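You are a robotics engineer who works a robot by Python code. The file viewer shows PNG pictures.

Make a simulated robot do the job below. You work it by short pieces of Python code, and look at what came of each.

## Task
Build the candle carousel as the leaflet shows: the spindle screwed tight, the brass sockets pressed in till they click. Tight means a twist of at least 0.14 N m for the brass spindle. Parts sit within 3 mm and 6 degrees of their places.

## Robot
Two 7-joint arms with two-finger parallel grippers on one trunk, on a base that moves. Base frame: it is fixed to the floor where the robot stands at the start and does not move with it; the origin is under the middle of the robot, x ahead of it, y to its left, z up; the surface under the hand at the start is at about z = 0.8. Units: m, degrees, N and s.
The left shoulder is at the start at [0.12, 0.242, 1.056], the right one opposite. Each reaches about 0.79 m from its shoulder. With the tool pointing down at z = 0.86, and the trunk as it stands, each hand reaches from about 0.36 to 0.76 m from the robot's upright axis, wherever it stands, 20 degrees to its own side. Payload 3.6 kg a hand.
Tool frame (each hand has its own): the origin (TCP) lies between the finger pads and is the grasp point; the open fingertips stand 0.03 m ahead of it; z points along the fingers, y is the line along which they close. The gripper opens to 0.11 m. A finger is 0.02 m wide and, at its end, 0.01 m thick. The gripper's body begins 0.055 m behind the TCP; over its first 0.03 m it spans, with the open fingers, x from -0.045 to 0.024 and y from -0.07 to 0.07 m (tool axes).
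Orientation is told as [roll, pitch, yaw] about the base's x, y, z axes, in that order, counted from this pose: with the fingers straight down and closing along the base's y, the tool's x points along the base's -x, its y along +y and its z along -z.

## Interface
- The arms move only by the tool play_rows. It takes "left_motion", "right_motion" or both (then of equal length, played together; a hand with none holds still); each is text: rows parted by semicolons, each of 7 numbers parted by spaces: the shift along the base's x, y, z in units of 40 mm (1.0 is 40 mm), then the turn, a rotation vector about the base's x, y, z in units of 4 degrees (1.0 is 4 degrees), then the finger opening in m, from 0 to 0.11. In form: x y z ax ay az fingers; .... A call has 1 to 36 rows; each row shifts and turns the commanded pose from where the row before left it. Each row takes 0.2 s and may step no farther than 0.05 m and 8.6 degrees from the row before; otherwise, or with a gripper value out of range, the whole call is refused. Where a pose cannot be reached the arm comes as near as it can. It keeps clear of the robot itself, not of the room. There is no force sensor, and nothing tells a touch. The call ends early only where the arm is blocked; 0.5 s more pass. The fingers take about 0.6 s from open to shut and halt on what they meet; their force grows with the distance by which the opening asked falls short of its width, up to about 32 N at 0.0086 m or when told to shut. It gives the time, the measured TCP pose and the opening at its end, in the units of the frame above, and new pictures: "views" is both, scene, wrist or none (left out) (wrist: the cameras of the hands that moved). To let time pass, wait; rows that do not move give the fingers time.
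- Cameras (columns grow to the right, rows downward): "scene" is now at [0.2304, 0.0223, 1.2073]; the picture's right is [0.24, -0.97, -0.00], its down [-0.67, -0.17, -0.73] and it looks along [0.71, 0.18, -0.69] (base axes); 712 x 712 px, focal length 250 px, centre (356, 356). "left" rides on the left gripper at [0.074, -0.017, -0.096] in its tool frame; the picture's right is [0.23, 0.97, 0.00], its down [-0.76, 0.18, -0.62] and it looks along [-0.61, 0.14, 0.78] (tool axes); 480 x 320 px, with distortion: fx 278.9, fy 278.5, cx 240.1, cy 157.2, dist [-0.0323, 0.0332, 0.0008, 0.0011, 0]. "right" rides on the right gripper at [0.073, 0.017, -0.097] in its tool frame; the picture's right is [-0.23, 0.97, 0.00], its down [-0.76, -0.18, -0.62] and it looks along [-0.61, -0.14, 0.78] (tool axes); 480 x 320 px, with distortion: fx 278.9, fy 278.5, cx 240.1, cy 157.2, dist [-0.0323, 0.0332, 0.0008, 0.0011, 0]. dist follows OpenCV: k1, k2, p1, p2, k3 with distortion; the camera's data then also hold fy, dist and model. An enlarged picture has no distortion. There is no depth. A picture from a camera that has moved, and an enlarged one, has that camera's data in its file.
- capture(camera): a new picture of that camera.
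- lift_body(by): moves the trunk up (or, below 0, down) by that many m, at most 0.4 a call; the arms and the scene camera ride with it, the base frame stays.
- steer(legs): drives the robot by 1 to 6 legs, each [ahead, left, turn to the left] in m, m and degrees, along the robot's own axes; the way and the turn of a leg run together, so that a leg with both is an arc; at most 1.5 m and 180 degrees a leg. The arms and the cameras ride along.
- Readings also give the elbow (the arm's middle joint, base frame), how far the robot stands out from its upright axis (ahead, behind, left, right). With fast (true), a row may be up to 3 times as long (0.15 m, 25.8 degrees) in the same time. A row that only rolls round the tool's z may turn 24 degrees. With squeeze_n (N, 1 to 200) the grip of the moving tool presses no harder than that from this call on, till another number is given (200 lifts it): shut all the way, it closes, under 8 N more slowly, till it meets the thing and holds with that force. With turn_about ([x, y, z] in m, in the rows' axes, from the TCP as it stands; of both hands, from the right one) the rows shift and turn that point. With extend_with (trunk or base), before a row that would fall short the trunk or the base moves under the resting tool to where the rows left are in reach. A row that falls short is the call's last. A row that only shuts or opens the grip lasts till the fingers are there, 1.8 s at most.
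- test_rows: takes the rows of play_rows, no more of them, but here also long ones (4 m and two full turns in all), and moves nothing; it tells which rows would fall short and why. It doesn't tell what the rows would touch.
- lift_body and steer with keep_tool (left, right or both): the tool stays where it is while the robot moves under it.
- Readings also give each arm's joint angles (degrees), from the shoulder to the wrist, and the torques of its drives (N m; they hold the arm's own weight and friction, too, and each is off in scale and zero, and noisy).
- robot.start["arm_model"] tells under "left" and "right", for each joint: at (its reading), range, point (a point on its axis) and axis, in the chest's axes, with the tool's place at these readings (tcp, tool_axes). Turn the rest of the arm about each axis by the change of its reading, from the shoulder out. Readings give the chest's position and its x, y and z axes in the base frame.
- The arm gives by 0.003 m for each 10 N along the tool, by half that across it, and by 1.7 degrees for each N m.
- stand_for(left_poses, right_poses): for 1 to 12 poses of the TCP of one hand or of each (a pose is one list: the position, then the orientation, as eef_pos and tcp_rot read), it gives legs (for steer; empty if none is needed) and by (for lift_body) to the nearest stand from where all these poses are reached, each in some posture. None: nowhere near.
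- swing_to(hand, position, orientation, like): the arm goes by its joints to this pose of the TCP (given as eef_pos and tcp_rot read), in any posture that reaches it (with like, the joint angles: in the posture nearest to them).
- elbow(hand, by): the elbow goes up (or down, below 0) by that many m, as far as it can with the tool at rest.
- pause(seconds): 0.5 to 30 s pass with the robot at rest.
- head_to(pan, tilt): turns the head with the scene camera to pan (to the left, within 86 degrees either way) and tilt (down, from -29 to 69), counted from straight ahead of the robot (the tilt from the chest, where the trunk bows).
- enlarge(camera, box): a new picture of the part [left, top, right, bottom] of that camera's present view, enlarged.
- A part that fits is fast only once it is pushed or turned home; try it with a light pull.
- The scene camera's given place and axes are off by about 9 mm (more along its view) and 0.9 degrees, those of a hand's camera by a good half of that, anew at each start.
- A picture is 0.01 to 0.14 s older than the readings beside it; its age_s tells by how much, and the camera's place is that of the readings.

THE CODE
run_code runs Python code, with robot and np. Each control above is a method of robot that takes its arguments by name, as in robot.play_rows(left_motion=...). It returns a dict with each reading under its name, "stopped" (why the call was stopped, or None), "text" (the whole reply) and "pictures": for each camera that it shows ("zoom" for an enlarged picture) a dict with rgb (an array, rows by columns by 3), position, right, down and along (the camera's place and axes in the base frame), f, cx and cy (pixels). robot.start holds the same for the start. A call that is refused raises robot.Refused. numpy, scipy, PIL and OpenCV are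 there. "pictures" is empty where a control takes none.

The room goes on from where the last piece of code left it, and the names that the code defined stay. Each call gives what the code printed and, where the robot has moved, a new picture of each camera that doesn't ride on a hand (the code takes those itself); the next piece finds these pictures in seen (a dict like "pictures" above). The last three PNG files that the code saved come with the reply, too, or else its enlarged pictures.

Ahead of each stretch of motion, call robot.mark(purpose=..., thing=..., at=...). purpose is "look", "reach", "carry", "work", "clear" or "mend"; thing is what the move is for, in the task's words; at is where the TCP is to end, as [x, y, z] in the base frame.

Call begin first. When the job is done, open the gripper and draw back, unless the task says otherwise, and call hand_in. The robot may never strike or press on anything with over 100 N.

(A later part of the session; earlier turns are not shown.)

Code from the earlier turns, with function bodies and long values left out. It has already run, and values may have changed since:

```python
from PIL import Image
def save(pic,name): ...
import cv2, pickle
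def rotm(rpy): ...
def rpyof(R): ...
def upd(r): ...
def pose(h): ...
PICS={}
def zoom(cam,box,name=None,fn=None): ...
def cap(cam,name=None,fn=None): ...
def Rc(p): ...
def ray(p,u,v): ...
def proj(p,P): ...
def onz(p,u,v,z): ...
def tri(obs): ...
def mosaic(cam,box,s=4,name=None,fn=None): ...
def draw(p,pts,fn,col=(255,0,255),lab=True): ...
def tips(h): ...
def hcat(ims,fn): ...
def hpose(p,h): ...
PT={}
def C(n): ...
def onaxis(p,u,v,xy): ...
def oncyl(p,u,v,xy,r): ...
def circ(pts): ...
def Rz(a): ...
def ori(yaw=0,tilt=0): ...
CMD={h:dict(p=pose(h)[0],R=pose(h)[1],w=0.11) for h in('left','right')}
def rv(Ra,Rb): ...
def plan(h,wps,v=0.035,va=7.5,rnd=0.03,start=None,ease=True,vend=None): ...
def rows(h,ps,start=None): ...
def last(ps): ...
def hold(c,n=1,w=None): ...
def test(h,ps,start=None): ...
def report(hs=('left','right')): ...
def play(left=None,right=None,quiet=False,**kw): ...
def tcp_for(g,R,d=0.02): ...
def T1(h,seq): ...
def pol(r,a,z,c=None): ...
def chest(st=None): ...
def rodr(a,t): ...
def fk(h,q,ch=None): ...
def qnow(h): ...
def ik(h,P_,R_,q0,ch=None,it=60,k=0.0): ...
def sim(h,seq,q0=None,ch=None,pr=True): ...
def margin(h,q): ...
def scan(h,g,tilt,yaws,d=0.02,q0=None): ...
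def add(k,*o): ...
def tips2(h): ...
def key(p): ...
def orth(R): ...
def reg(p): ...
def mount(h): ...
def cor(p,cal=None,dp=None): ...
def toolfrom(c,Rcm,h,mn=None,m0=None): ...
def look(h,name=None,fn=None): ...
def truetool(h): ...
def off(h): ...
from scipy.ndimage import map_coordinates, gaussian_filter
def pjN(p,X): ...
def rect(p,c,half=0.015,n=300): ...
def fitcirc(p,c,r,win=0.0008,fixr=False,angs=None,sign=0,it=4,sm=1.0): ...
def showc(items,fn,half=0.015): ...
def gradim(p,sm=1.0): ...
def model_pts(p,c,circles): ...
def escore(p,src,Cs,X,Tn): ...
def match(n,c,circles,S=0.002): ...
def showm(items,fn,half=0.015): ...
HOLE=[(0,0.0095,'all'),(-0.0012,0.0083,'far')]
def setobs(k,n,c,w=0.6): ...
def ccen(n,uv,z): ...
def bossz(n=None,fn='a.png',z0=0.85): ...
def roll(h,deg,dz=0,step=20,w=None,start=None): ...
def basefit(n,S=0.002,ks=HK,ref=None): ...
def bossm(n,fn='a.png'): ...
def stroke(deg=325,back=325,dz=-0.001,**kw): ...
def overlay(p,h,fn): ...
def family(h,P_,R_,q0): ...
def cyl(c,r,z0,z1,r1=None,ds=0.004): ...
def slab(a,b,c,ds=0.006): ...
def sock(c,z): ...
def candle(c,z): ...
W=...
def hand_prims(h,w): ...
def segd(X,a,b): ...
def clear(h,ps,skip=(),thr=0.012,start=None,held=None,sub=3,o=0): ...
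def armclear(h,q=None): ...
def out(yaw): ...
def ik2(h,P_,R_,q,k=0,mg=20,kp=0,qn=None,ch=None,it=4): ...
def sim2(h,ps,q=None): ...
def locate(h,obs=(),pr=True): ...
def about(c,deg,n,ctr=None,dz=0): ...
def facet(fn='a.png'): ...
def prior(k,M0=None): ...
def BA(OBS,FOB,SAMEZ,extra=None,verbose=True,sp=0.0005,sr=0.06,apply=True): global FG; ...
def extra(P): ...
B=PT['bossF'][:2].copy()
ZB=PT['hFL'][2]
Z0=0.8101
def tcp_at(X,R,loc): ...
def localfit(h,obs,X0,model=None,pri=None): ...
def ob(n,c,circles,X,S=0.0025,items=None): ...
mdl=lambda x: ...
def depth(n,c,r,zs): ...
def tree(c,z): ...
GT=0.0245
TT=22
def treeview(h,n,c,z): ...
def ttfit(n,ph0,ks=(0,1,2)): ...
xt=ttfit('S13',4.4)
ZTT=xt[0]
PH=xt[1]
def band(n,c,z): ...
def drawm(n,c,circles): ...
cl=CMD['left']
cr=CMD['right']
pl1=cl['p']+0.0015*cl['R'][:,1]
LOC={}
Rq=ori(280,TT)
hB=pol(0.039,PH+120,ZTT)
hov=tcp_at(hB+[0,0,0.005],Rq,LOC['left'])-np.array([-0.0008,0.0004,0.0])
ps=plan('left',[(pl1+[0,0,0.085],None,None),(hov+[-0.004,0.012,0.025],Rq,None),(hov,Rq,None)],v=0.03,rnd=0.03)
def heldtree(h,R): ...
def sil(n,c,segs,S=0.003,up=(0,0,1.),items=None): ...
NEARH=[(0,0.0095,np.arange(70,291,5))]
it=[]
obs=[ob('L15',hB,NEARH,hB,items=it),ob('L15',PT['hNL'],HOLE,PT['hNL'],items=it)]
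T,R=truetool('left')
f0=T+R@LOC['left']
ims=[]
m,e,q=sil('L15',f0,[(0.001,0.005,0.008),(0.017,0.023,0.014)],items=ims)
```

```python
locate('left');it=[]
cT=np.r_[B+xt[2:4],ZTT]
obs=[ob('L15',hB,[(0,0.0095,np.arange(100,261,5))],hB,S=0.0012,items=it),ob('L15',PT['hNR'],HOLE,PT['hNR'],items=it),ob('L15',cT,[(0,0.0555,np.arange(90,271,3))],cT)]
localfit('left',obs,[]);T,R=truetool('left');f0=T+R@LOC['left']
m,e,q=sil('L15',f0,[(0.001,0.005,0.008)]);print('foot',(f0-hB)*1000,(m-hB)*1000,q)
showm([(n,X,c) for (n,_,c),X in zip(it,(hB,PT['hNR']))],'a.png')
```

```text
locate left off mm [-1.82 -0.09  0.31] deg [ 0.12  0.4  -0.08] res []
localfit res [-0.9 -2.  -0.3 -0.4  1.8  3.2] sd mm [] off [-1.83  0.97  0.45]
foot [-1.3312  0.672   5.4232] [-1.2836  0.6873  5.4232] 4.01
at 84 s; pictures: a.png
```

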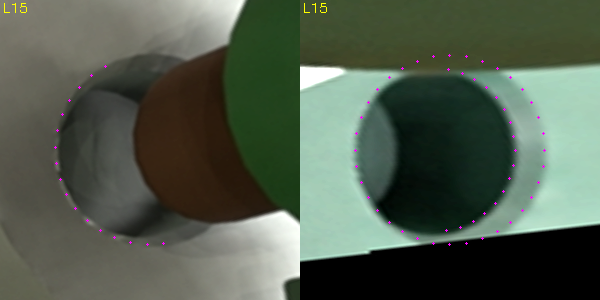

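```python
def insert(h,dxy,gap,depth,v=0.005):
    p0=CMD[h]['p'].copy();p1=p0+[dxy[0],dxy[1],0]
    return plan(h,[(p1-[0,0,max(gap-0.002,0.001)],None,None),(p1-[0,0,gap+depth],None,None)],v=v,rnd=0.001)
ps=insert('left',(0.0012,0.0),0.0054,0.008)
robot.mark(purpose='carry',thing='tree',at=ps[-1][0].tolist())
r=play(left=ps);locate('left');T,R=truetool('left');f0=T+R@LOC['left'];print((f0-hB)*1000)
mosaic('left',[150,0,340,200],3,'L16');mosaic('scene',[315,375,385,445],8,'S16')
hcat([PICS['L15']['rgb'],draw(C('L16'),{'f':f0,'h':hB},'a.png')],'a.png');draw(C('S16'),{'tip':hB+[0,0,0.0597]},'b.png');
```

```text
left t 85.4 [0.4439 0.1109 0.8958] [-0.4, -21.8, -80.0] w 0.0265 err mm [-1.1 -1.8  1.6] deg [ 0.13  0.4  -0.15] 
   q [87.8, 45.9, -65.4, 127.8, -124.6, 102.0, 146.8] tau [12.92, 1.52, 6.05, 0.18, -0.03, -0.41, -0.1]
locate left off mm [-1.09 -0.73  0.47] deg [ 0.11  0.36 -0.14] res []
[ 0.6287 -1.054  -7.9481]
[(603, 571, 3), (603, 571, 3)]
at 85 s; pictures: scene, a.png, b.png
```

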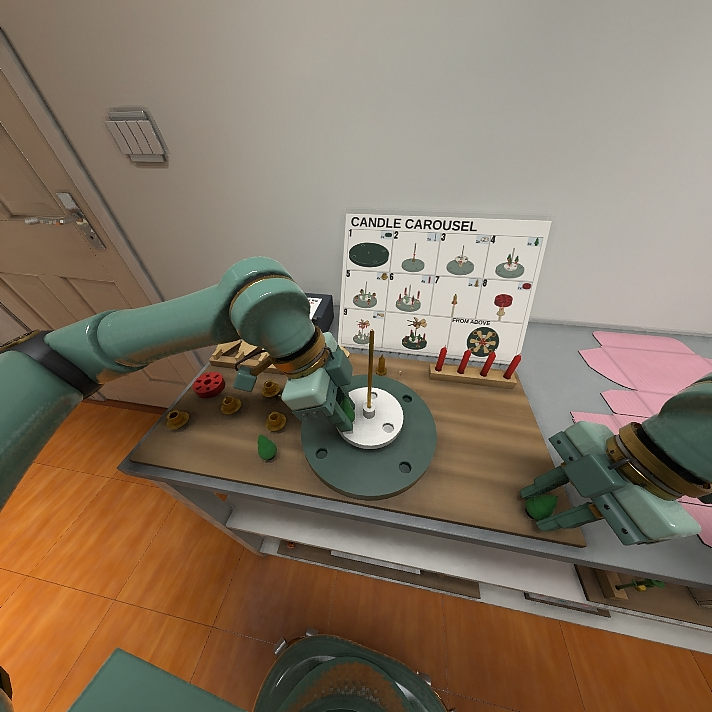

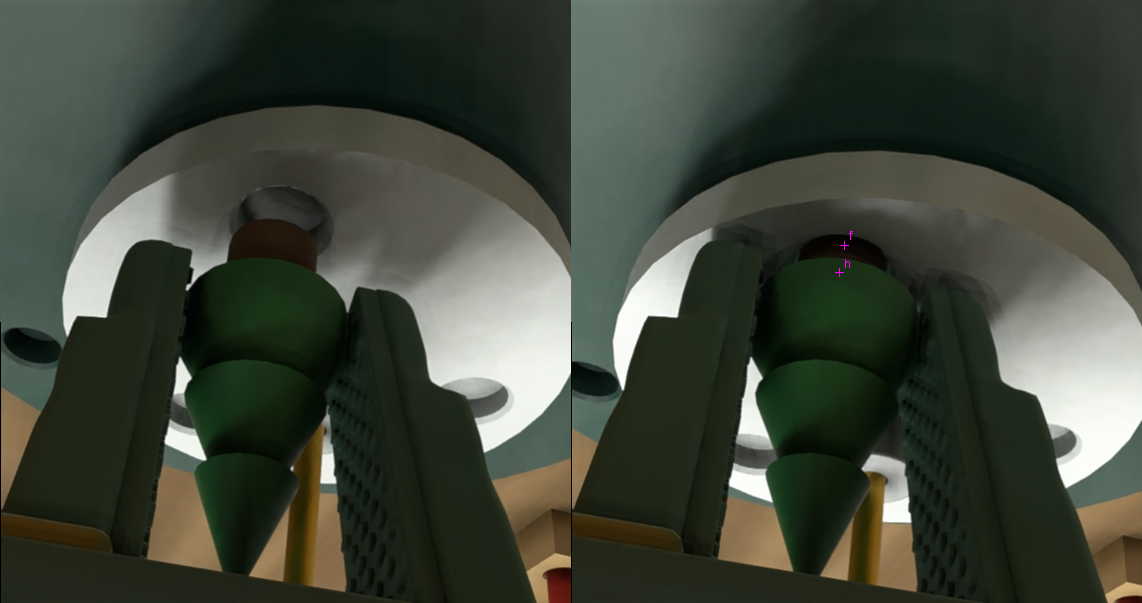

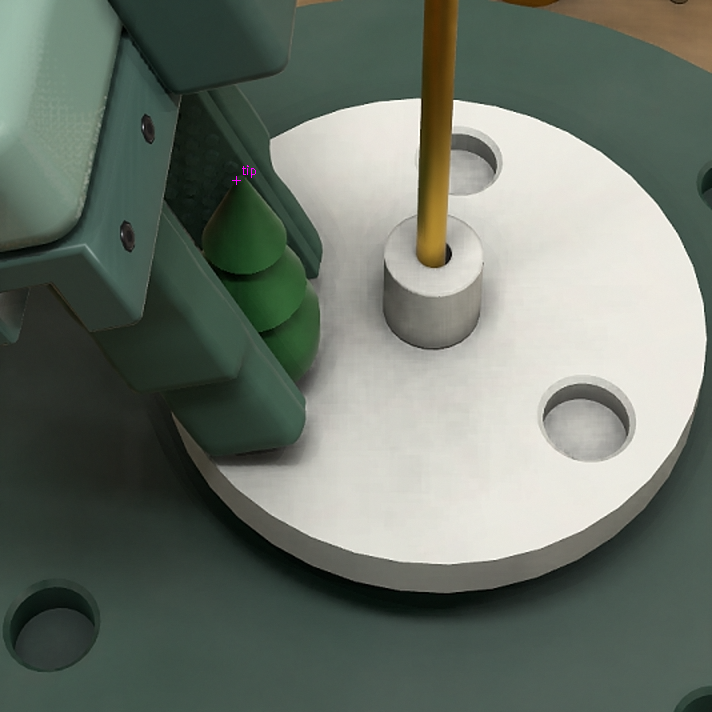

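```python
W['trB']=tree(hB,ZTT-0.007);W.pop('tr3',None)
OL=np.array([-0.0012,0.0003,0.0003]);OR=np.array([-0.0015,0.0002,0.0005])
c=CMD['left'];a=[(c['p'],c['R'],0.04)]
Rl=ori(190,TT);gl=tcp_for(np.r_[PT['tr1'][:2],Z0+GT],Rl)-OL
pl_=plan('left',[(c['p']+0.03*out(280)+[0,0,0.065],None,0.042),(gl+[0,0,0.08],Rl,0.044),(gl,Rl,0.044)],start=last(a),v=0.03,va=8)
Rq=ori(95,TT);hC=pol(0.039,PH+240,ZTT,B+xt[2:4]);p0=CMD['right']['p']
hov=tcp_at(hC+[0,0,0.005],Rq,LOC['right'])-OR
pr_=plan('right',[(p0+[0,0,0.085],None,None),(hov+[-0.003,-0.015,0.025],Rq,None),(hov,Rq,None)],v=0.028,rnd=0.03)
pr_=hold(CMD['right'],max(0,len(pl_)-len(pr_)))+pr_
clear('left',pl_,start=last(a));clear('right',pr_,held=heldtree('right',Rq),skip=('board',));print(test('left',a+pl_),test('right',pr_));sim2('left',pl_);sim2('right',pr_)
```

```text
clearance left 18 rows: {'tt-tip': (np.float64(6.5), 0), 'trB-tip': (np.float64(3.2), 0), 'trB-fing': (np.float64(9.6), 0), 'tr1-tip': (np.float64(6.6), 16), 'board-tip': (np.float64(10.3), 17), 'tr1-fing': (np.float64(11.3), 17)}
clearance right 18 rows: {'tt-held': (np.float64(3.6), 17), 'tt-tip': (np.float64(11.9), 17)}
every row is in reach every row is in reach
pred q [  97.   56.  -85.  123. -114.  118.   38.] min margin 16 arm left elbow [0.317 0.484 1.028] {}
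pred q [117.  21. -96. 110. -99.  74. 151.] min margin 13 arm right elbow [ 0.417 -0.326  1.108] {}
at 85 s; pictures: scene
```

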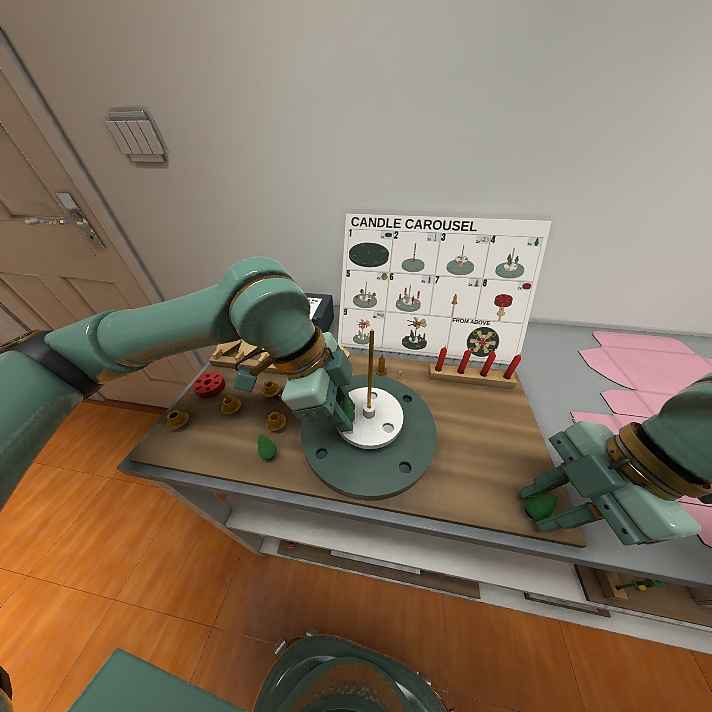

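```python
robot.mark(purpose='clear',thing='tree',at=pl_[3][0].tolist())
r=play(left=[(c['p'],c['R'],0.042)],quiet=True)
robot.mark(purpose='carry',thing='tree',at=hov.tolist())
r=play(left=pl_,right=pr_);armclear('left');armclear('right');locate('left');locate('right')
T,R=truetool('right');f0=T+R@LOC['right'];print((f0-hC)*1000)
mosaic('right',[130,0,360,200],3,'R17');mosaic('scene',[325,370,415,460],7,'S17')
hcat([treeview('left','L17',PT['tr1'],Z0),draw(C('R17'),{'f':f0,'h':hC,'hNL':PT['hNL']},'a.png')],'a.png');draw(C('S17'),{'f':f0,'h':hC,'tip':f0+[0,0,0.0667],'tipB':hB+[0,0,0.0597],'A':pol(0.039,PH,ZTT)},'b.png');
```

```text
left t 89.9 [0.3859 0.2182 0.8525] [0.2, -22.2, -170.2] w 0.043 err mm [-2.  -0.3 -0.3] deg [-0.22  0.17 -0.12] 
   q [96.8, 56.1, -83.6, 123.5, -113.8, 118.6, 38.2] tau [11.86, 1.97, 6.12, 0.84, 0.34, 0.04, -0.06]
right t 89.9 [0.4508 0.0304 0.9083] [0.2, -22.1, 94.9] w 0.0271 err mm [-1.   0.2  0.6] deg [ 0.08  0.19 -0.02] 
   q [117.5, 21.1, -96.1, 110.1, -98.6, 74.0, 151.5] tau [12.63, 0.04, 7.59, -1.11, -0.16, -0.15, 0.06]
arm left elbow [0.317 0.485 1.024] {}
arm right elbow [ 0.418 -0.326  1.109] {}
locate left off mm [-1.72 -0.3  -0.28] deg [-0.15  0.17 -0.1 ] res []
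locate right off mm [-0.66  0.27  1.08] deg [-0.02  0.13 -0.01] res []
[0.7483 0.0539 5.576 ]
[(543, 572, 3), (603, 691, 3)]
at 90 s; pictures: scene, a.png, b.png
```

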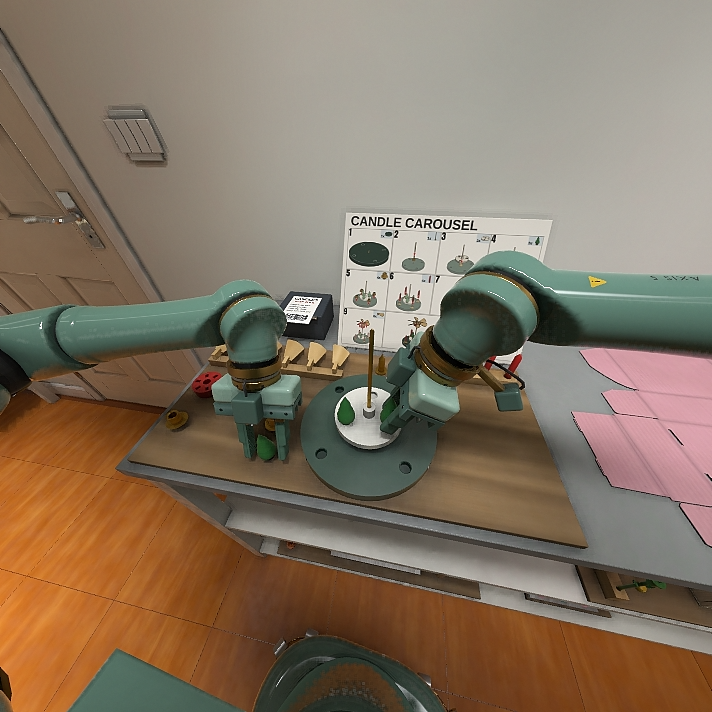

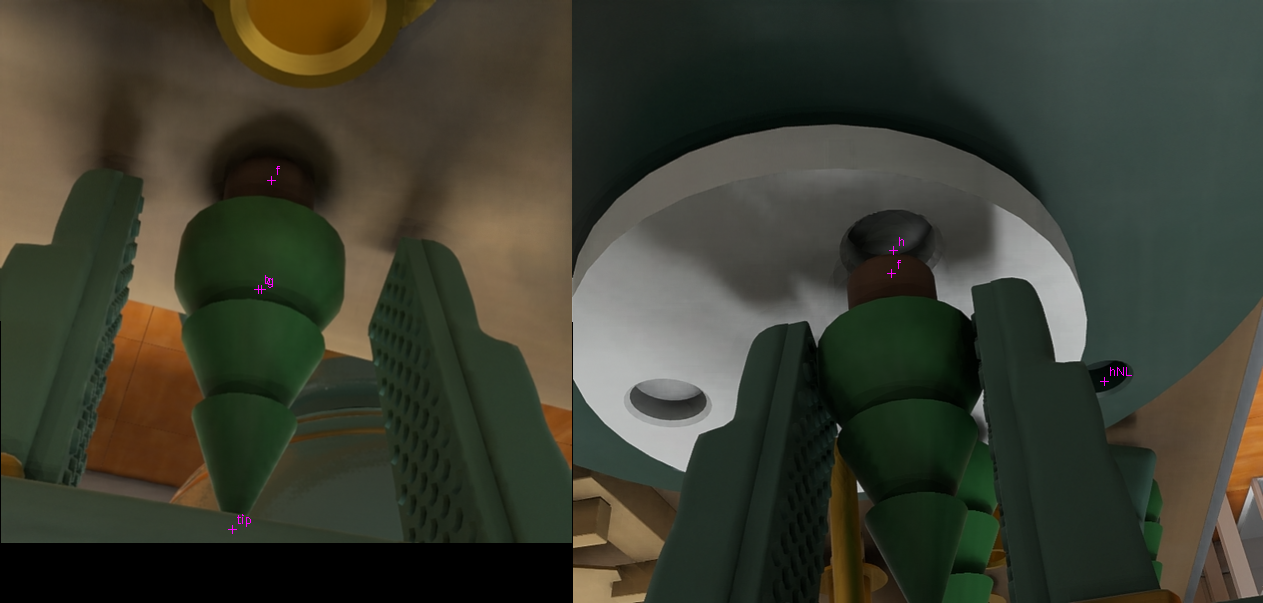

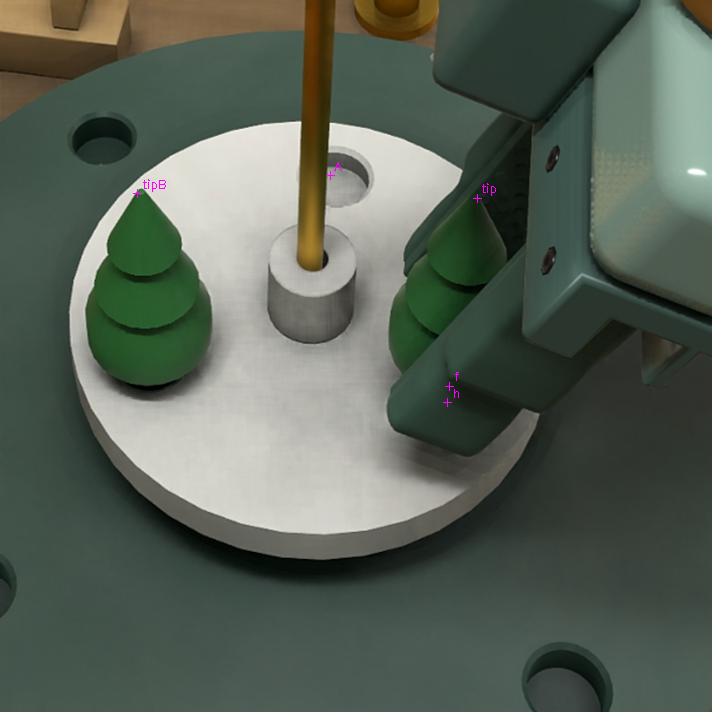

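```python
T,R=truetool('left');f=R.T@(np.r_[PT['tr1'][:2],Z0]-T);print(f);f[1]=0;LOC['left']=f
ps=insert('right',(-0.0004,0.0002),0.0056,0.0082);cl=CMD['left']
robot.mark(purpose='carry',thing='tree',at=ps[-1][0].tolist())
r=play(right=ps,left=hold(cl,1,0.034)+hold(cl,len(ps)-1,0.0));locate('right');locate('left');T,R=truetool('right');f0=T+R@LOC['right'];print((f0-hC)*1000)
mosaic('right',[130,0,360,200],3,'R18');mosaic('scene',[325,370,415,460],7,'S18');mosaic('left',[150,20,340,200],3,'L18')
hcat([PICS['L18']['rgb'],draw(C('R18'),{'f':f0,'h':hC},'a.png')],'a.png');draw(C('S18'),{'tip':hC+[0,0,0.0597],'tipB':hB+[0,0,0.0597],'A':pol(0.039,PH,ZTT)},'b.png');
```

```text
[ 0.0097 -0.0006  0.0419]
left t 91.4 [0.3867 0.219  0.853 ] [0.3, -22.0, -170.1] w 0.0268 err mm [-1.2  0.5  0.2] deg [-0.27 -0.05  0.01] 
   q [96.9, 56.1, -83.5, 123.4, -113.9, 118.7, 38.2] tau [12.4, 0.95, 5.74, 0.47, 0.42, 0.17, -0.09]
right t 91.4 [0.451  0.0297 0.8959] [0.2, -22.1, 95.0] w 0.0271 err mm [-0.4 -0.7  2. ] deg [0.08 0.19 0.08] 
   q [116.0, 21.1, -97.1, 110.4, -100.1, 72.7, 152.3] tau [13.07, -0.01, 7.89, -1.16, -0.08, -0.04, 0.05]
locate right off mm [-1.71 -0.63  1.35] deg [0.04 0.18 0.07] res []
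locate left off mm [-1.52  0.02 -0.14] deg [-0.19 -0.07 -0.03] res []
[-0.7527 -0.599  -7.9452]
[(543, 572, 3), (603, 691, 3)]
at 91 s; pictures: scene, a.png, b.png
```

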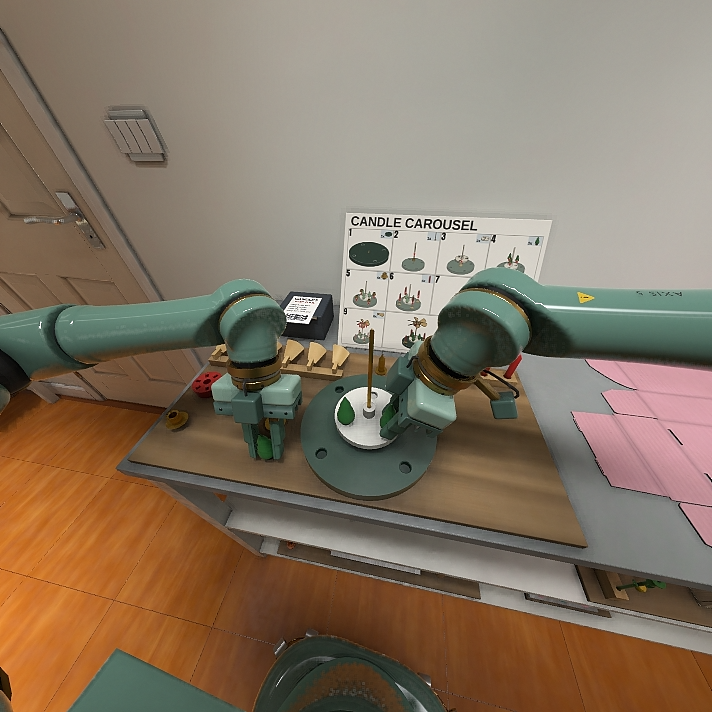

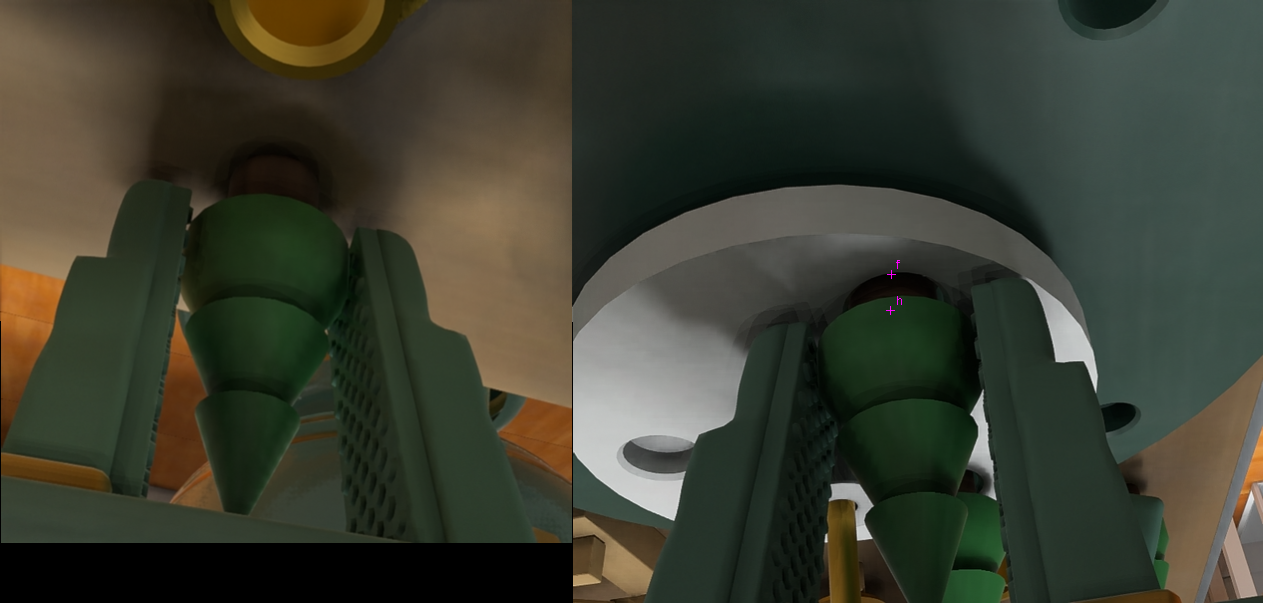

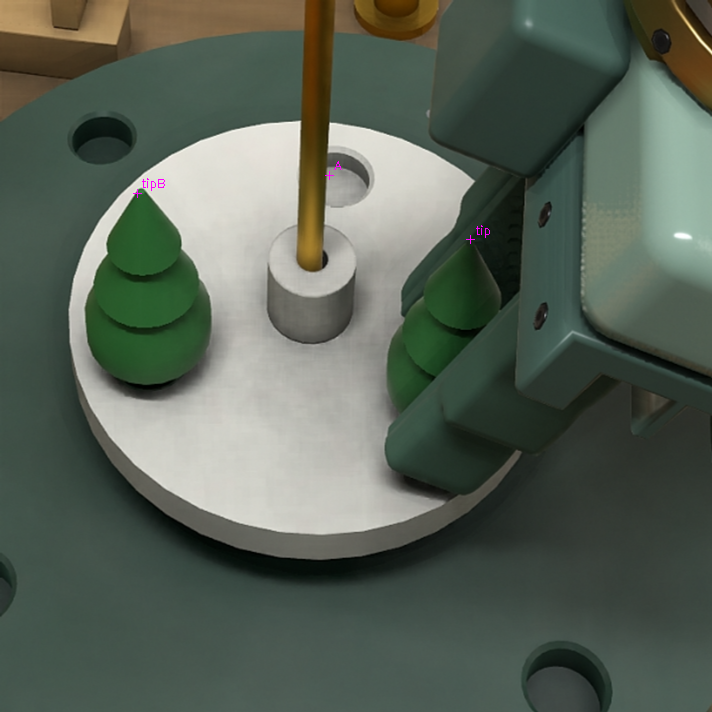

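```python
W['trC']=tree(hC,ZTT-0.007);W.pop('tr1',None)
mA=match('S18',pol(0.039,PH-1.4,ZTT),HOLE,0.002);hA=mA[0];print(mA,np.degrees(np.arctan2(*(hA[:2]-B)[::-1])),np.linalg.norm(hA[:2]-B))
c=CMD['right'];a=[(c['p'],c['R'],0.042)]
Rc4=ori(110,0)
pr_=plan('right',[(c['p']+0.03*out(95)+[0,0,0.065],None,0.042),(np.r_[PT['c4'][:2],0.955]-OR,Rc4,0.03)],start=last(a),v=0.03)
Rq=ori(185,TT);p0=CMD['left']['p'];hov=tcp_at(hA+[0,0,0.005],Rq,LOC['left'])-OL
pl_=plan('left',[(p0+[0,0,0.07],None,None),(np.array([0.535,0.19,0.93]),Rq,None),(hov+[0.018,0.01,0.022],Rq,None),(hov,Rq,None)],v=0.028,rnd=0.035)
clear('right',pr_,start=last(a),o=OR);clear('left',pl_,held=heldtree('left',Rq),skip=('board',),thr=0.02,o=OL);print(test('right',a+pr_),test('left',pl_));sim2('right',pr_)
q=None
for i in range(0,len(pl_),3): q=sim2('left',pl_[i:i+3],q)
```

```text
(array([0.5054, 0.0748, 0.8601]), 1.62) 2.1327301425587426 0.03901038991120443
clearance right 13 rows: {'tt-tip': (np.float64(6.6), 0), 'trC-tip': (np.float64(5.7), 0), 'trC-fing': (np.float64(11.6), 0)}
clearance left 15 rows: {'table-held': (np.float64(18.9), 0), 'tt-held': (np.float64(4.1), 14), 'tt-tip': (np.float64(14.9), 14)}
every row is in reach every row is in reach
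pred q [ 129.   22. -114.   67.  -97.  103.   77.] min margin 21 arm right elbow [ 0.402 -0.335  1.157] {}
pred q [ 105.   55.  -81.  121. -110.  127.   35.] min margin 21 arm left elbow [0.325 0.48  1.053] {}
pred q [ 110.   46.  -86.  105. -113.  131.   23.] min margin 27 arm left elbow [0.36  0.445 1.072] {}
pred q [ 114.   34.  -92.   85. -114.  133.   10.] min margin 31 arm left elbow [0.394 0.393 1.088] {}
pred q [ 112.   23.  -89.   79. -114.  132.   16.] min margin 32 arm left elbow [0.418 0.338 1.083] {}
pred q [ 108.   20.  -86.   82. -115.  128.   24.] min margin 33 arm left elbow [0.424 0.322 1.062] {'rod': 50}
at 91 s; pictures: scene
```

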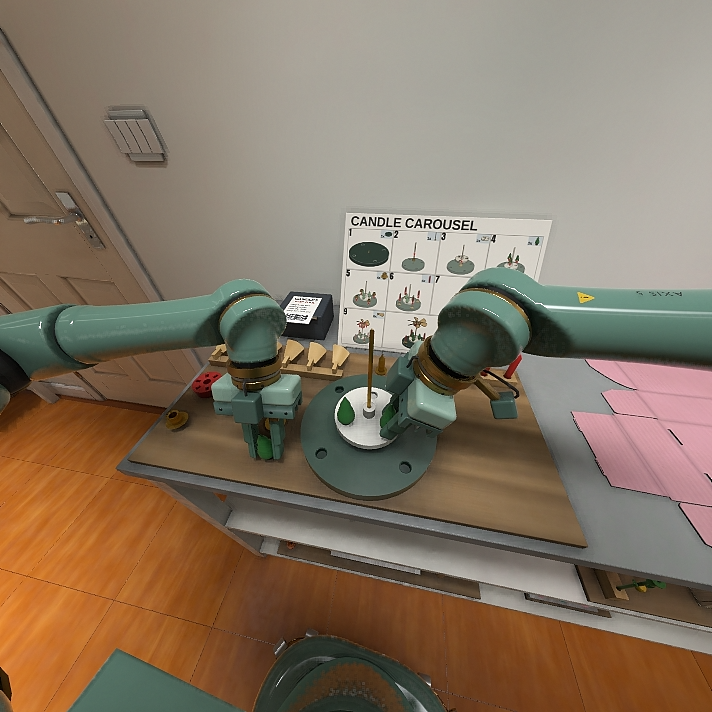

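```python
robot.mark(purpose='clear',thing='tree',at=pr_[3][0].tolist())
r=play(right=a,quiet=True)
robot.mark(purpose='carry',thing='tree',at=hov.tolist())
r=play(left=pl_,right=pr_);armclear('left');armclear('right');locate('left');locate('right')
T,R=truetool('left');f0=T+R@LOC['left'];print((f0-hA)*1000)
mosaic('left',[130,0,360,200],3,'L19');mosaic('scene',[325,365,415,455],7,'S19')
draw(C('L19'),{'f':f0,'h':hA,'hNR':PT['hNR'],'hNL':PT['hNL']},'a.png');draw(C('S19'),{'f':f0,'h':hA,'tip':f0+[0,0,0.0667],'tipB':hB+[0,0,0.0597],'tipC':hC+[0,0,0.0597]},'b.png');
```

```text
left t 95.3 [0.5131 0.076  0.9092] [0.1, -21.9, -175.1] w 0.0268 err mm [-0.2  0.9  1.9] deg [-0.08 -0.11 -0.06] 
   q [108.4, 20.3, -87.5, 82.4, -112.9, 126.7, 25.0] tau [16.96, 1.19, 6.75, -0.26, 0.4, 0.09, -0.08]
right t 95.3 [ 0.6415 -0.1767  0.9555] [-0.2, -0.1, 109.6] w 0.0311 err mm [-1.1 -1.6  1. ] deg [ 0.16 -0.15 -0.4 ] 
   q [128.4, 22.9, -113.1, 67.5, -98.0, 102.8, 77.8] tau [16.51, -0.38, 6.65, -2.5, -0.05, 0.05, 0.11]
arm left elbow [0.423 0.323 1.069] {'rod': 52}
arm right elbow [ 0.401 -0.339  1.158] {}
locate left off mm [0.25 0.78 1.55] deg [-0.01 -0.09 -0.04] res []
locate right off mm [-1.5  -0.99  0.96] deg [ 0.14 -0.21 -0.4 ] res []
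[1.5164 0.4742 6.2359]
at 95 s; pictures: scene, a.png, b.png
```

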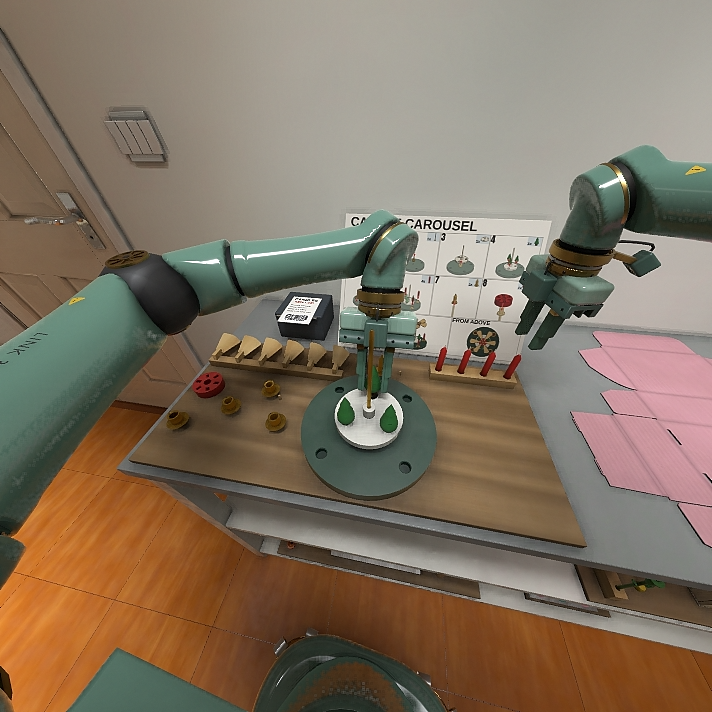

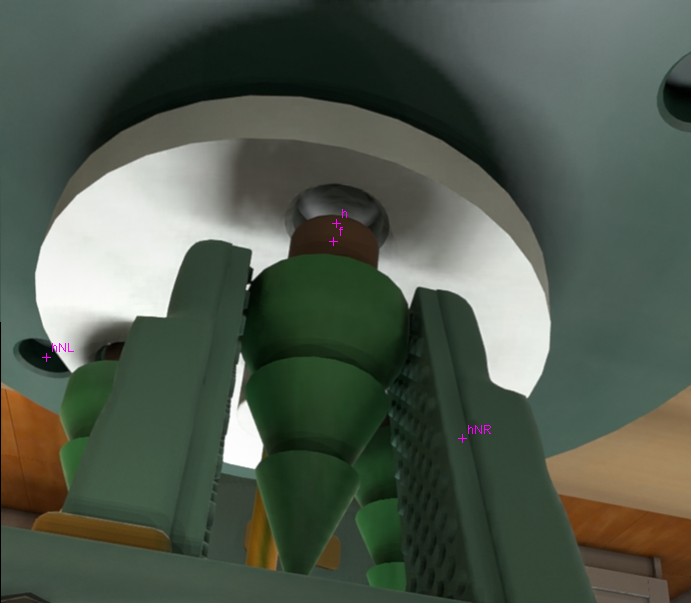

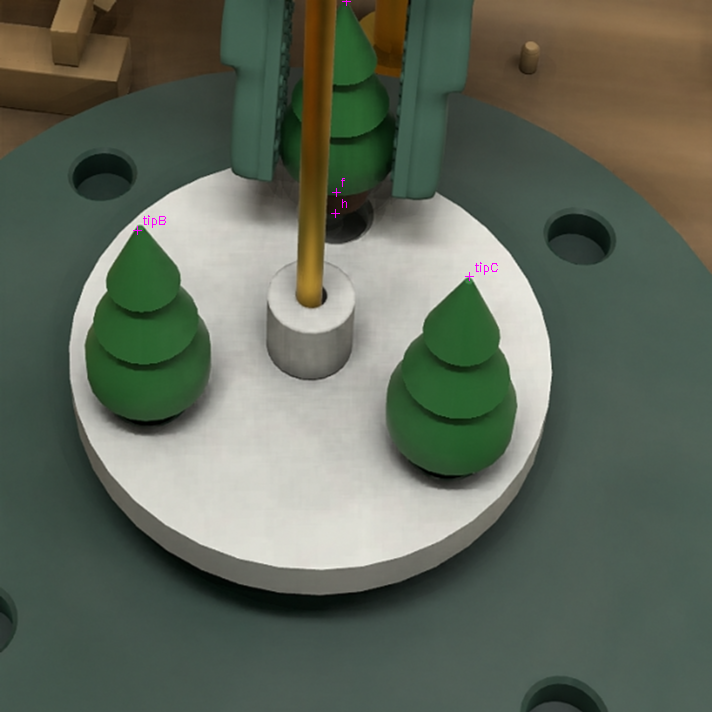

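```python
mosaic('scene',[355,355,395,405],6,'S19b')
it=[];obs=[ob('L19',hA,[(0,0.0095,np.arange(100,261,5))],hA,S=0.0015,items=it)]
Tt=[(0.016,0.0138,np.arange(130,231,5)),(0.034,0.0115,np.arange(100,261,5)),(0.049,0.008,np.arange(100,261,5))]
localfit('left',obs,[]);T,R=truetool('left');f0=T+R@LOC['left'];print((f0-hA)*1000)
draw(C('S19b'),{'tip':f0+[0,0,0.0667]},'c.png')
d=(hA-f0)
ps=insert('left',d[:2]*0.9,-d[2],0.008)
robot.mark(purpose='carry',thing='tree',at=ps[-1][0].tolist())
r=play(left=ps);locate('left');T,R=truetool('left');f0=T+R@LOC['left'];print((f0-hA)*1000)
mosaic('left',[130,0,360,200],3,'L20');mosaic('scene',[325,365,415,455],7,'S20')
draw(C('L20'),{'f':f0,'h':hA},'a.png');draw(C('S20'),{'tip':hA+[0,0,0.0597],'tipB':hB+[0,0,0.0597],'tipC':hC+[0,0,0.0597]},'b.png');
```

```text
localfit res [-0.1 -0.2] sd mm [] off [0.44 1.03 1.3 ]
[1.7092 0.7371 5.9907]
left t 96.6 [0.5108 0.0751 0.8946] [0.1, -21.9, -175.1] w 0.0268 err mm [-1.   0.7  1.3] deg [-0.08 -0.11 -0.06] 
   q [106.6, 20.4, -87.5, 83.1, -113.4, 125.1, 26.2] tau [16.06, -0.31, 5.88, -0.12, 0.4, 0.21, -0.09]
locate left off mm [-1.18 -0.31  0.9 ] deg [-0.02 -0.14  0.03] res []
[-1.4213 -1.2899 -8.4102]
at 97 s; pictures: scene, c.png, a.png, b.png
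```

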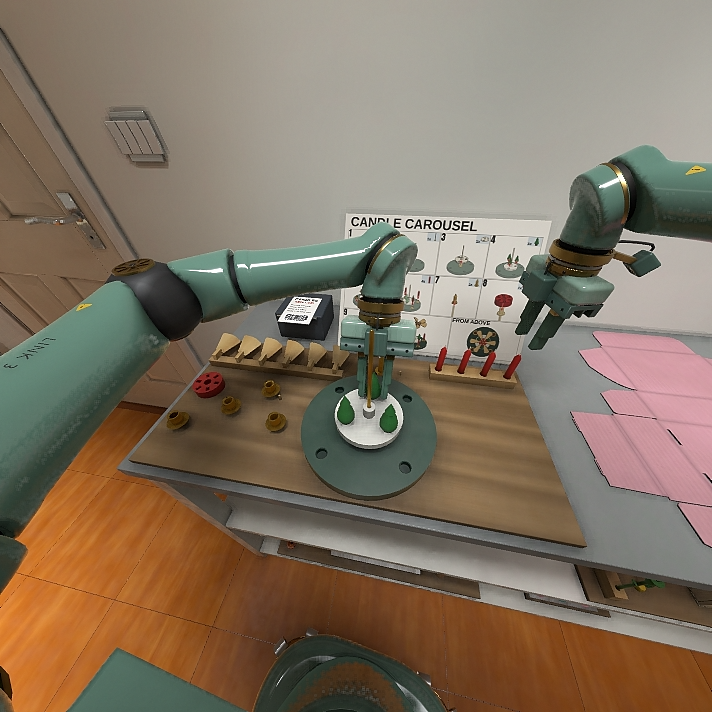

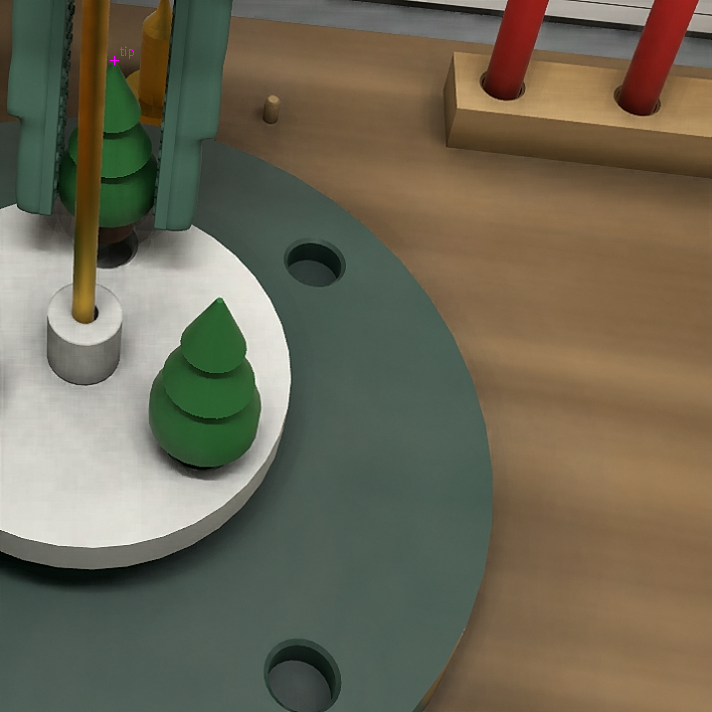

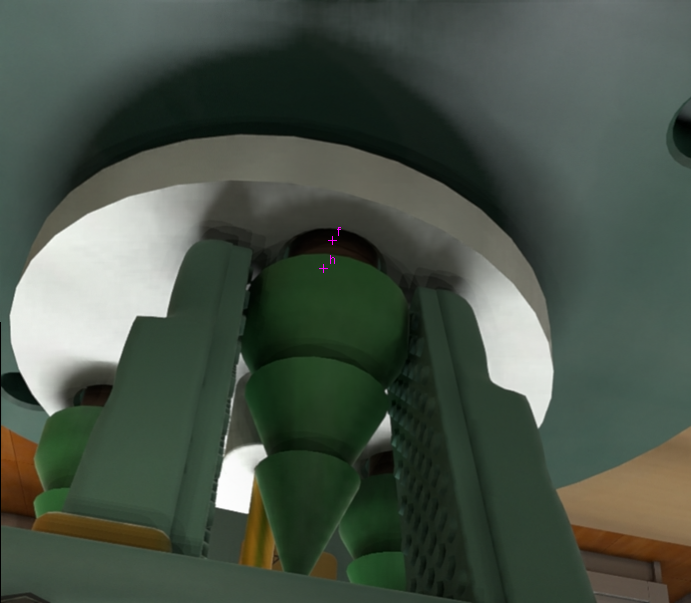

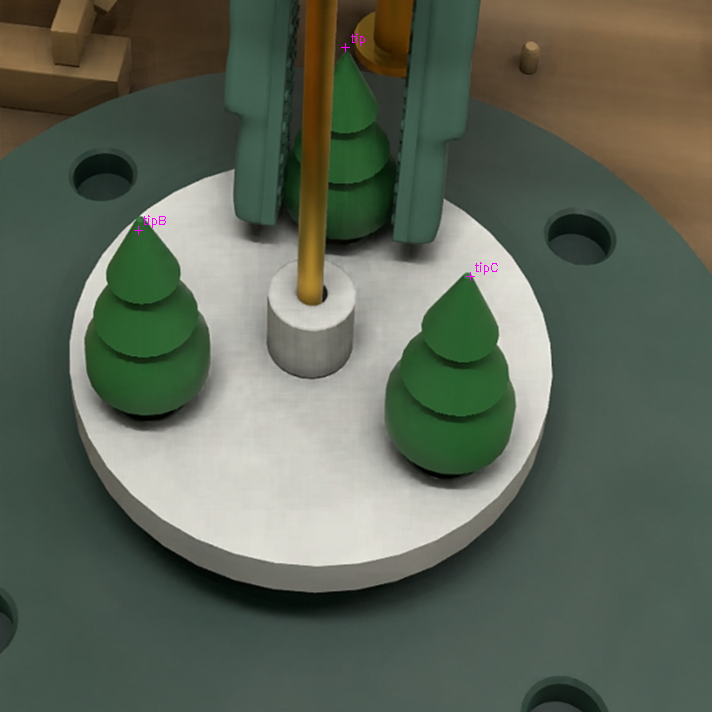

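```python
W['trA']=tree(hA,ZTT-0.007)
p=C('R5');s=PT['sk1']
print('R5 sk1: plug',onaxis(p,88,405,s),onaxis(p,128,405,s),'flange',onaxis(p,61,430,s),onaxis(p,159,426,s),'cup',onaxis(p,84,455,s),onaxis(p,138,455,s),onaxis(p,112,477,s))
a=mosaic('scene',[255,372,300,440],10,'Ssk');p=C('Ssk')
for k in('sk1','sk2'):
    c,r,q=fitcirc(p,PT[k],0.0095,0.001);print(k,c,r,q)
    for z in(0.820,0.822,0.824): c,r,q=fitcirc(p,np.r_[PT[k][:2],z],0.018,0.002,angs=np.arange(110,330,5));print('  fl',z,(c[:2]-PT[k][:2])*1000,r,q)
save(a,'a.png')
Image.fromarray(cv2.resize(PICS['R5']['rgb'][360:520,40:200],None,fx=4,fy=4,interpolation=cv2.INTER_CUBIC)).save('b.png')
def armclear(h,q=None,pr=True):
    pts=fk(h,qnow(h) if q is None else q)[2];o={}
    for k,X in W.items():
        d=min(segd(X,pts[3],pts[4]).min()-0.06,segd(X,pts[4],pts[5]).min()-0.045,segd(X,pts[1],pts[3]).min()-0.07)
        if d<0.05: o[k]=round(d*1000)
    if pr: print('arm',h,'elbow',pts[3].round(3),o)
    return o
def sim2(h,ps,q=None,pr=True):
    q=qnow(h) if q is None else q;mn=999;w={}
    for p_,R_,_ in ps:
        q=ik2(h,p_,R_,q,k=0.15);mn=min(mn,margin(h,q).min())
        for k,d in armclear(h,q,False).items(): w[k]=min(d,w.get(k,99))
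    if pr: print('pred q',np.degrees(q).round(),'min margin',round(mn),'elbow',fk(h,q)[2][3].round(2),'arm clearance',w)
    return q
for k,yaws in(('hFL',(185,230,270)),('hFR',(150,185,220)),('hNL',(230,260,285)),('hNR',(90,120,150))):
    for y in yaws:
        R=ori(y,0);b=np.r_[PT[k][:2],ZB+0.032];print(k,y,end=' ')
        clear('left',[(b,R,0.03)],start=dict(p=b+[0,0,0.04],R=R,w=0.03),thr=0.02,sub=4,skip=('base',))
        ps=plan('left',[((0.45,0.28,0.9),ori((y+185)/2),0.03),(b+[0,0,0.04],R,0.03)]);q=sim2('left',ps,pr=False);sim2('left',[(b,R,0.03)],q)
```

```text
R5 sk1: plug (np.float64(0.8126), -0.0077) (np.float64(0.8131), 0.0068) flange (np.float64(0.8223), -0.0176) (np.float64(0.8224), 0.0176) cup (np.float64(0.8323), -0.0101) (np.float64(0.8334), 0.0091) (np.float64(0.8414), -0.0008)
sk1 [0.4971 0.2782 0.8408] 0.009777023840625464 0.9722222222222222
  fl 0.82 [2.7031 2.8198] 0.0180849074868542 0.9318181818181818
  fl 0.822 [1.3293 1.533 ] 0.01799251318480105 0.9772727272727273
  fl 0.824 [-0.0441  0.2464] 0.017899110235511054 0.9772727272727273
sk2 [0.4329 0.2332 0.8408] 0.0097749739877587 0.9027777777777778
  fl 0.82 [1.9793 1.6789] 0.01812677777562215 1.0
  fl 0.822 [0.9393 0.6253] 0.018033975783097053 1.0
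  fl 0.824 [-0.1017 -0.4284] 0.017940863285447844 1.0
hFL 185 clearance left 1 rows: {'vanes-tip': (np.float64(18.9), 0), 'tt-tip': (np.float64(12.3), 0), 'tt-fing': (np.float64(8.4), 0), 'vanes-fing': (np.float64(17.9), 0), 'trA-body': (np.float64(7.0), 0)}
pred q [ 104.   36.  -87.  104. -128.  112.   36.] min margin 36 elbow [0.39 0.4  1.05] arm clearance {'rod': 47}
hFL 230 clearance left 1 rows: {'vanes-tip': (np.float64(6.0), 0), 'vanes-fing': (np.float64(5.0), 0), 'trA-box': (np.float64(19.9), 0)}
pred q [  99.   35.  -82.  104. -134.  117.   78.] min margin 30 elbow [0.39 0.4  1.03] arm clearance {'rod': 47}
hFL 270 clearance left 1 rows: {'vanes-tip': (np.float64(2.8), 0), 'tt-tip': (np.float64(13.7), 0), 'vanes-fing': (np.float64(-1.9), 0), 'tt-fing': (np.float64(10.4), 0)}
pred q [  96.   35.  -77.  104. -139.  123.  115.] min margin 25 elbow [0.39 0.4  1.01] arm clearance {'rod': 47}
hFR 150 clearance left 1 rows: {'trA-box': (np.float64(17.7), 0)}
pred q [ 106.   13.  -91.   87. -125.  109.   10.] min margin 36 elbow [0.43 0.28 1.06] arm clearance {'rod': 9}
hFR 185 clearance left 1 rows: {'tt-tip': (np.float64(12.4), 0), 'tt-fing': (np.float64(8.6), 0), 'trA-body': (np.float64(3.8), 0)}
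pred q [ 104.   13.  -87.   87. -129.  112.   43.] min margin 35 elbow [0.43 0.28 1.04] arm clearance {'rod': 7}
hFR 220 clearance left 1 rows: {'tt-tip': (np.float64(9.9), 0), 'tt-fing': (np.float64(4.3), 0), 'trA-body': (np.float64(6.5), 0)}
pred q [ 101.   13.  -84.   87. -134.  117.   75.] min margin 30 elbow [0.43 0.28 1.03] arm clearance {'rod': 6}
hNL 230 clearance left 1 rows: {'tt-tip': (np.float64(11.0), 0), 'trB-tip': (np.float64(13.9), 0), 'trB-fing': (np.float64(8.4), 0), 'tt-fing': (np.float64(5.5), 0), 'trB-body': (np.float64(-1.7), 0)}
pred q [  96.   40.  -80.  132. -135.  121.  100.] min margin 12 elbow [0.38 0.42 1.02] arm clearance {'rod': 47}
hNL 260 clearance left 1 rows: {'tt-tip': (np.float64(9.6), 0), 'trB-tip': (np.float64(13.1), 0), 'trB-fing': (np.float64(7.7), 0), 'tt-fing': (np.float64(4.8), 0), 'trB-body': (np.float64(-1.7), 0)}
pred q [  93.   39.  -76.  132. -139.  126.  127.] min margin 12 elbow [0.37 0.42 1.  ] arm clearance {'rod': 47}
hNL 285 clearance left 1 rows: {'tt-tip': (np.float64(15.4), 0), 'trB-tip': (np.float64(17.1), 0), 'trB-fing': (np.float64(14.1), 0), 'tt-fing': (np.float64(12.5), 0), 'trB-body': (np.float64(12.2), 0), 'trB-box': (np.float64(15.9), 0)}
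pred q [  90.   39.  -73.  132. -142.  130.  149.] min margin 12 elbow [0.37 0.41 0.99] arm clearance {'rod': 47}
hNR 90 clearance left 1 rows: {'tt-tip': (np.float64(13.7), 0), 'trC-tip': (np.float64(15.1), 0), 'trC-fing': (np.float64(11.7), 0), 'tt-fing': (np.float64(10.2), 0), 'trC-body': (np.float64(8.8), 0), 'trC-box': (np.float64(18.5), 0)}
pred q [ 109.   14.  -94.  115. -121.  104.  -22.] min margin 29 elbow [0.43 0.29 1.07] arm clearance {'rod': 6}
hNR 120 clearance left 1 rows: {'tt-tip': (np.float64(9.3), 0), 'trC-tip': (np.float64(13.9), 0), 'trC-fing': (np.float64(8.3), 0), 'tt-fing': (np.float64(3.9), 0), 'trC-body': (np.float64(-1.7), 0)}
pred q [ 107.   15.  -91.  115. -124.  108.    6.] min margin 29 elbow [0.43 0.29 1.06] arm clearance {'rod': 4}
hNR 150 clearance left 1 rows: {'tt-tip': (np.float64(9.9), 0), 'trC-tip': (np.float64(12.6), 0), 'trC-fing': (np.float64(7.1), 0), 'tt-fing': (np.float64(4.3), 0), 'trC-body': (np.float64(-1.7), 0)}
pred q [ 104.   15.  -89.  115. -128.  111.   34.] min margin 29 elbow [0.43 0.29 1.05] arm clearance {'rod': 2}
at 97 s; pictures: a.png, b.png
```

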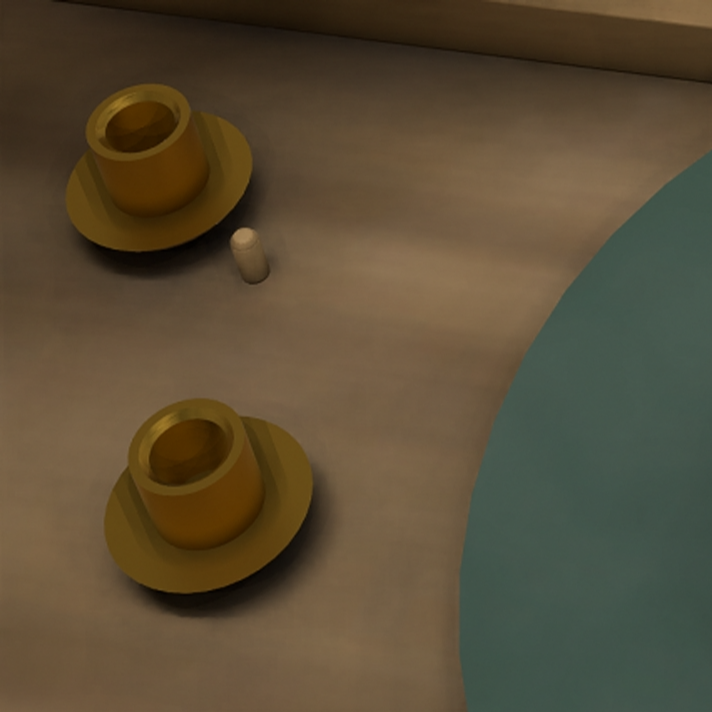

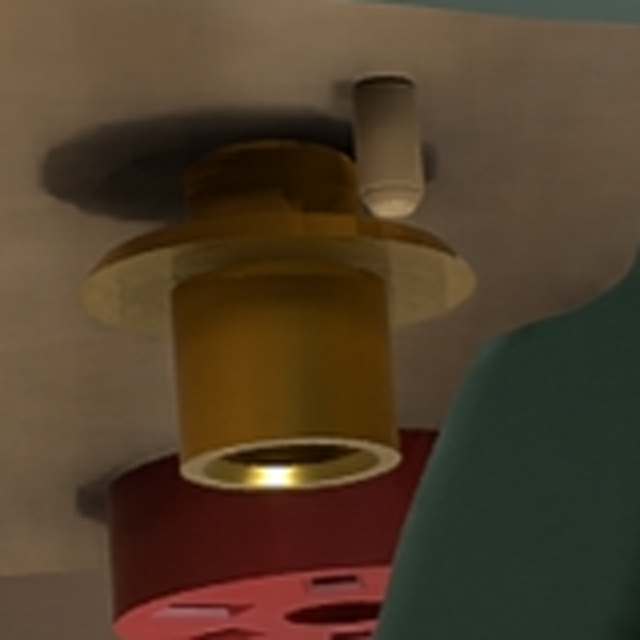

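```python
for k,y in(('hFR',150),('hNR',75)):
    R=ori(y,0);F=family('left',np.r_[PT[k][:2],ZB+0.032],R,np.radians([106,13,-91,87,-125,109,10 if k=='hFR' else -35]));print(k,y)
    for i,q,pts in F[::4]: print('    ',np.round(np.degrees(q)),'elbow',pts[3].round(2),armclear('left',q,False))
for k,y in(('sk2',150),('sk1',150),('sk2',180)):
    R=ori(y,0);F=family('right',np.r_[PT[k][:2],0.855],R,np.radians([120,-10,-91,40,-110,110,50]));print('right',k,y)
    for i,q,pts in F[::4]: print('    ',np.round(np.degrees(q)),'elbow',pts[3].round(2),armclear('right',q,False))
```

```text
hFR 150
     [ 143.   -7. -143.   87.  -49.   57.    7.] elbow [0.38 0.19 1.22] {'rod': 31}
     [ 137.    1. -132.   87.  -69.   66.   14.] elbow [0.4  0.23 1.2 ] {'rod': 27}
     [ 128.    7. -120.   87.  -87.   78.   17.] elbow [0.42 0.26 1.16] {'rod': 22}
     [ 118.   11. -107.   87. -104.   91.   16.] elbow [0.43 0.28 1.11] {'rod': 16}
     [ 109.   13.  -94.   87. -121.  105.   11.] elbow [0.43 0.28 1.07] {'rod': 10}
     [  97.   12.  -79.   87. -142.  122.    1.] elbow [0.43 0.28 1.01] {'rod': 4}
     [  90.   10.  -69.   87. -159.  136.   -9.] elbow [0.42 0.27 0.98] {'rod': 0}
hNR 75
     [ 166.  -21. -145.  115.  -12.   34.  -71.] elbow [0.29 0.11 1.29] {'rod': 47}
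     [ 161.  -15. -141.  115.  -32.   36.  -54.] elbow [0.31 0.15 1.29] {'rod': 47}
     [ 155.   -8. -136.  115.  -53.   42.  -41.] elbow [0.34 0.18 1.27] {'rod': 46}
     [ 146.   -0. -128.  115.  -72.   53.  -32.] elbow [0.37 0.22 1.24] {'rod': 41}
     [ 136.    7. -118.  115.  -88.   68.  -29.] elbow [0.4  0.25 1.2 ] {'rod': 32}
     [ 124.   12. -108.  115. -103.   84.  -31.] elbow [0.42 0.28 1.14] {'rod': 20}
     [ 112.   14.  -96.  115. -117.  100.  -36.] elbow [0.43 0.29 1.09] {'rod': 8}
     [  99.   14.  -84.  115. -136.  120.  -46.] elbow [0.43 0.29 1.02] {'rod': 0}
     [  90.   13.  -75.  115. -151.  135.  -57.] elbow [0.42 0.28 0.98] {'rod': 0}
right sk2 150
right sk1 150
right sk2 180
at 97 s; pictures: none, as the robot has not moved
```

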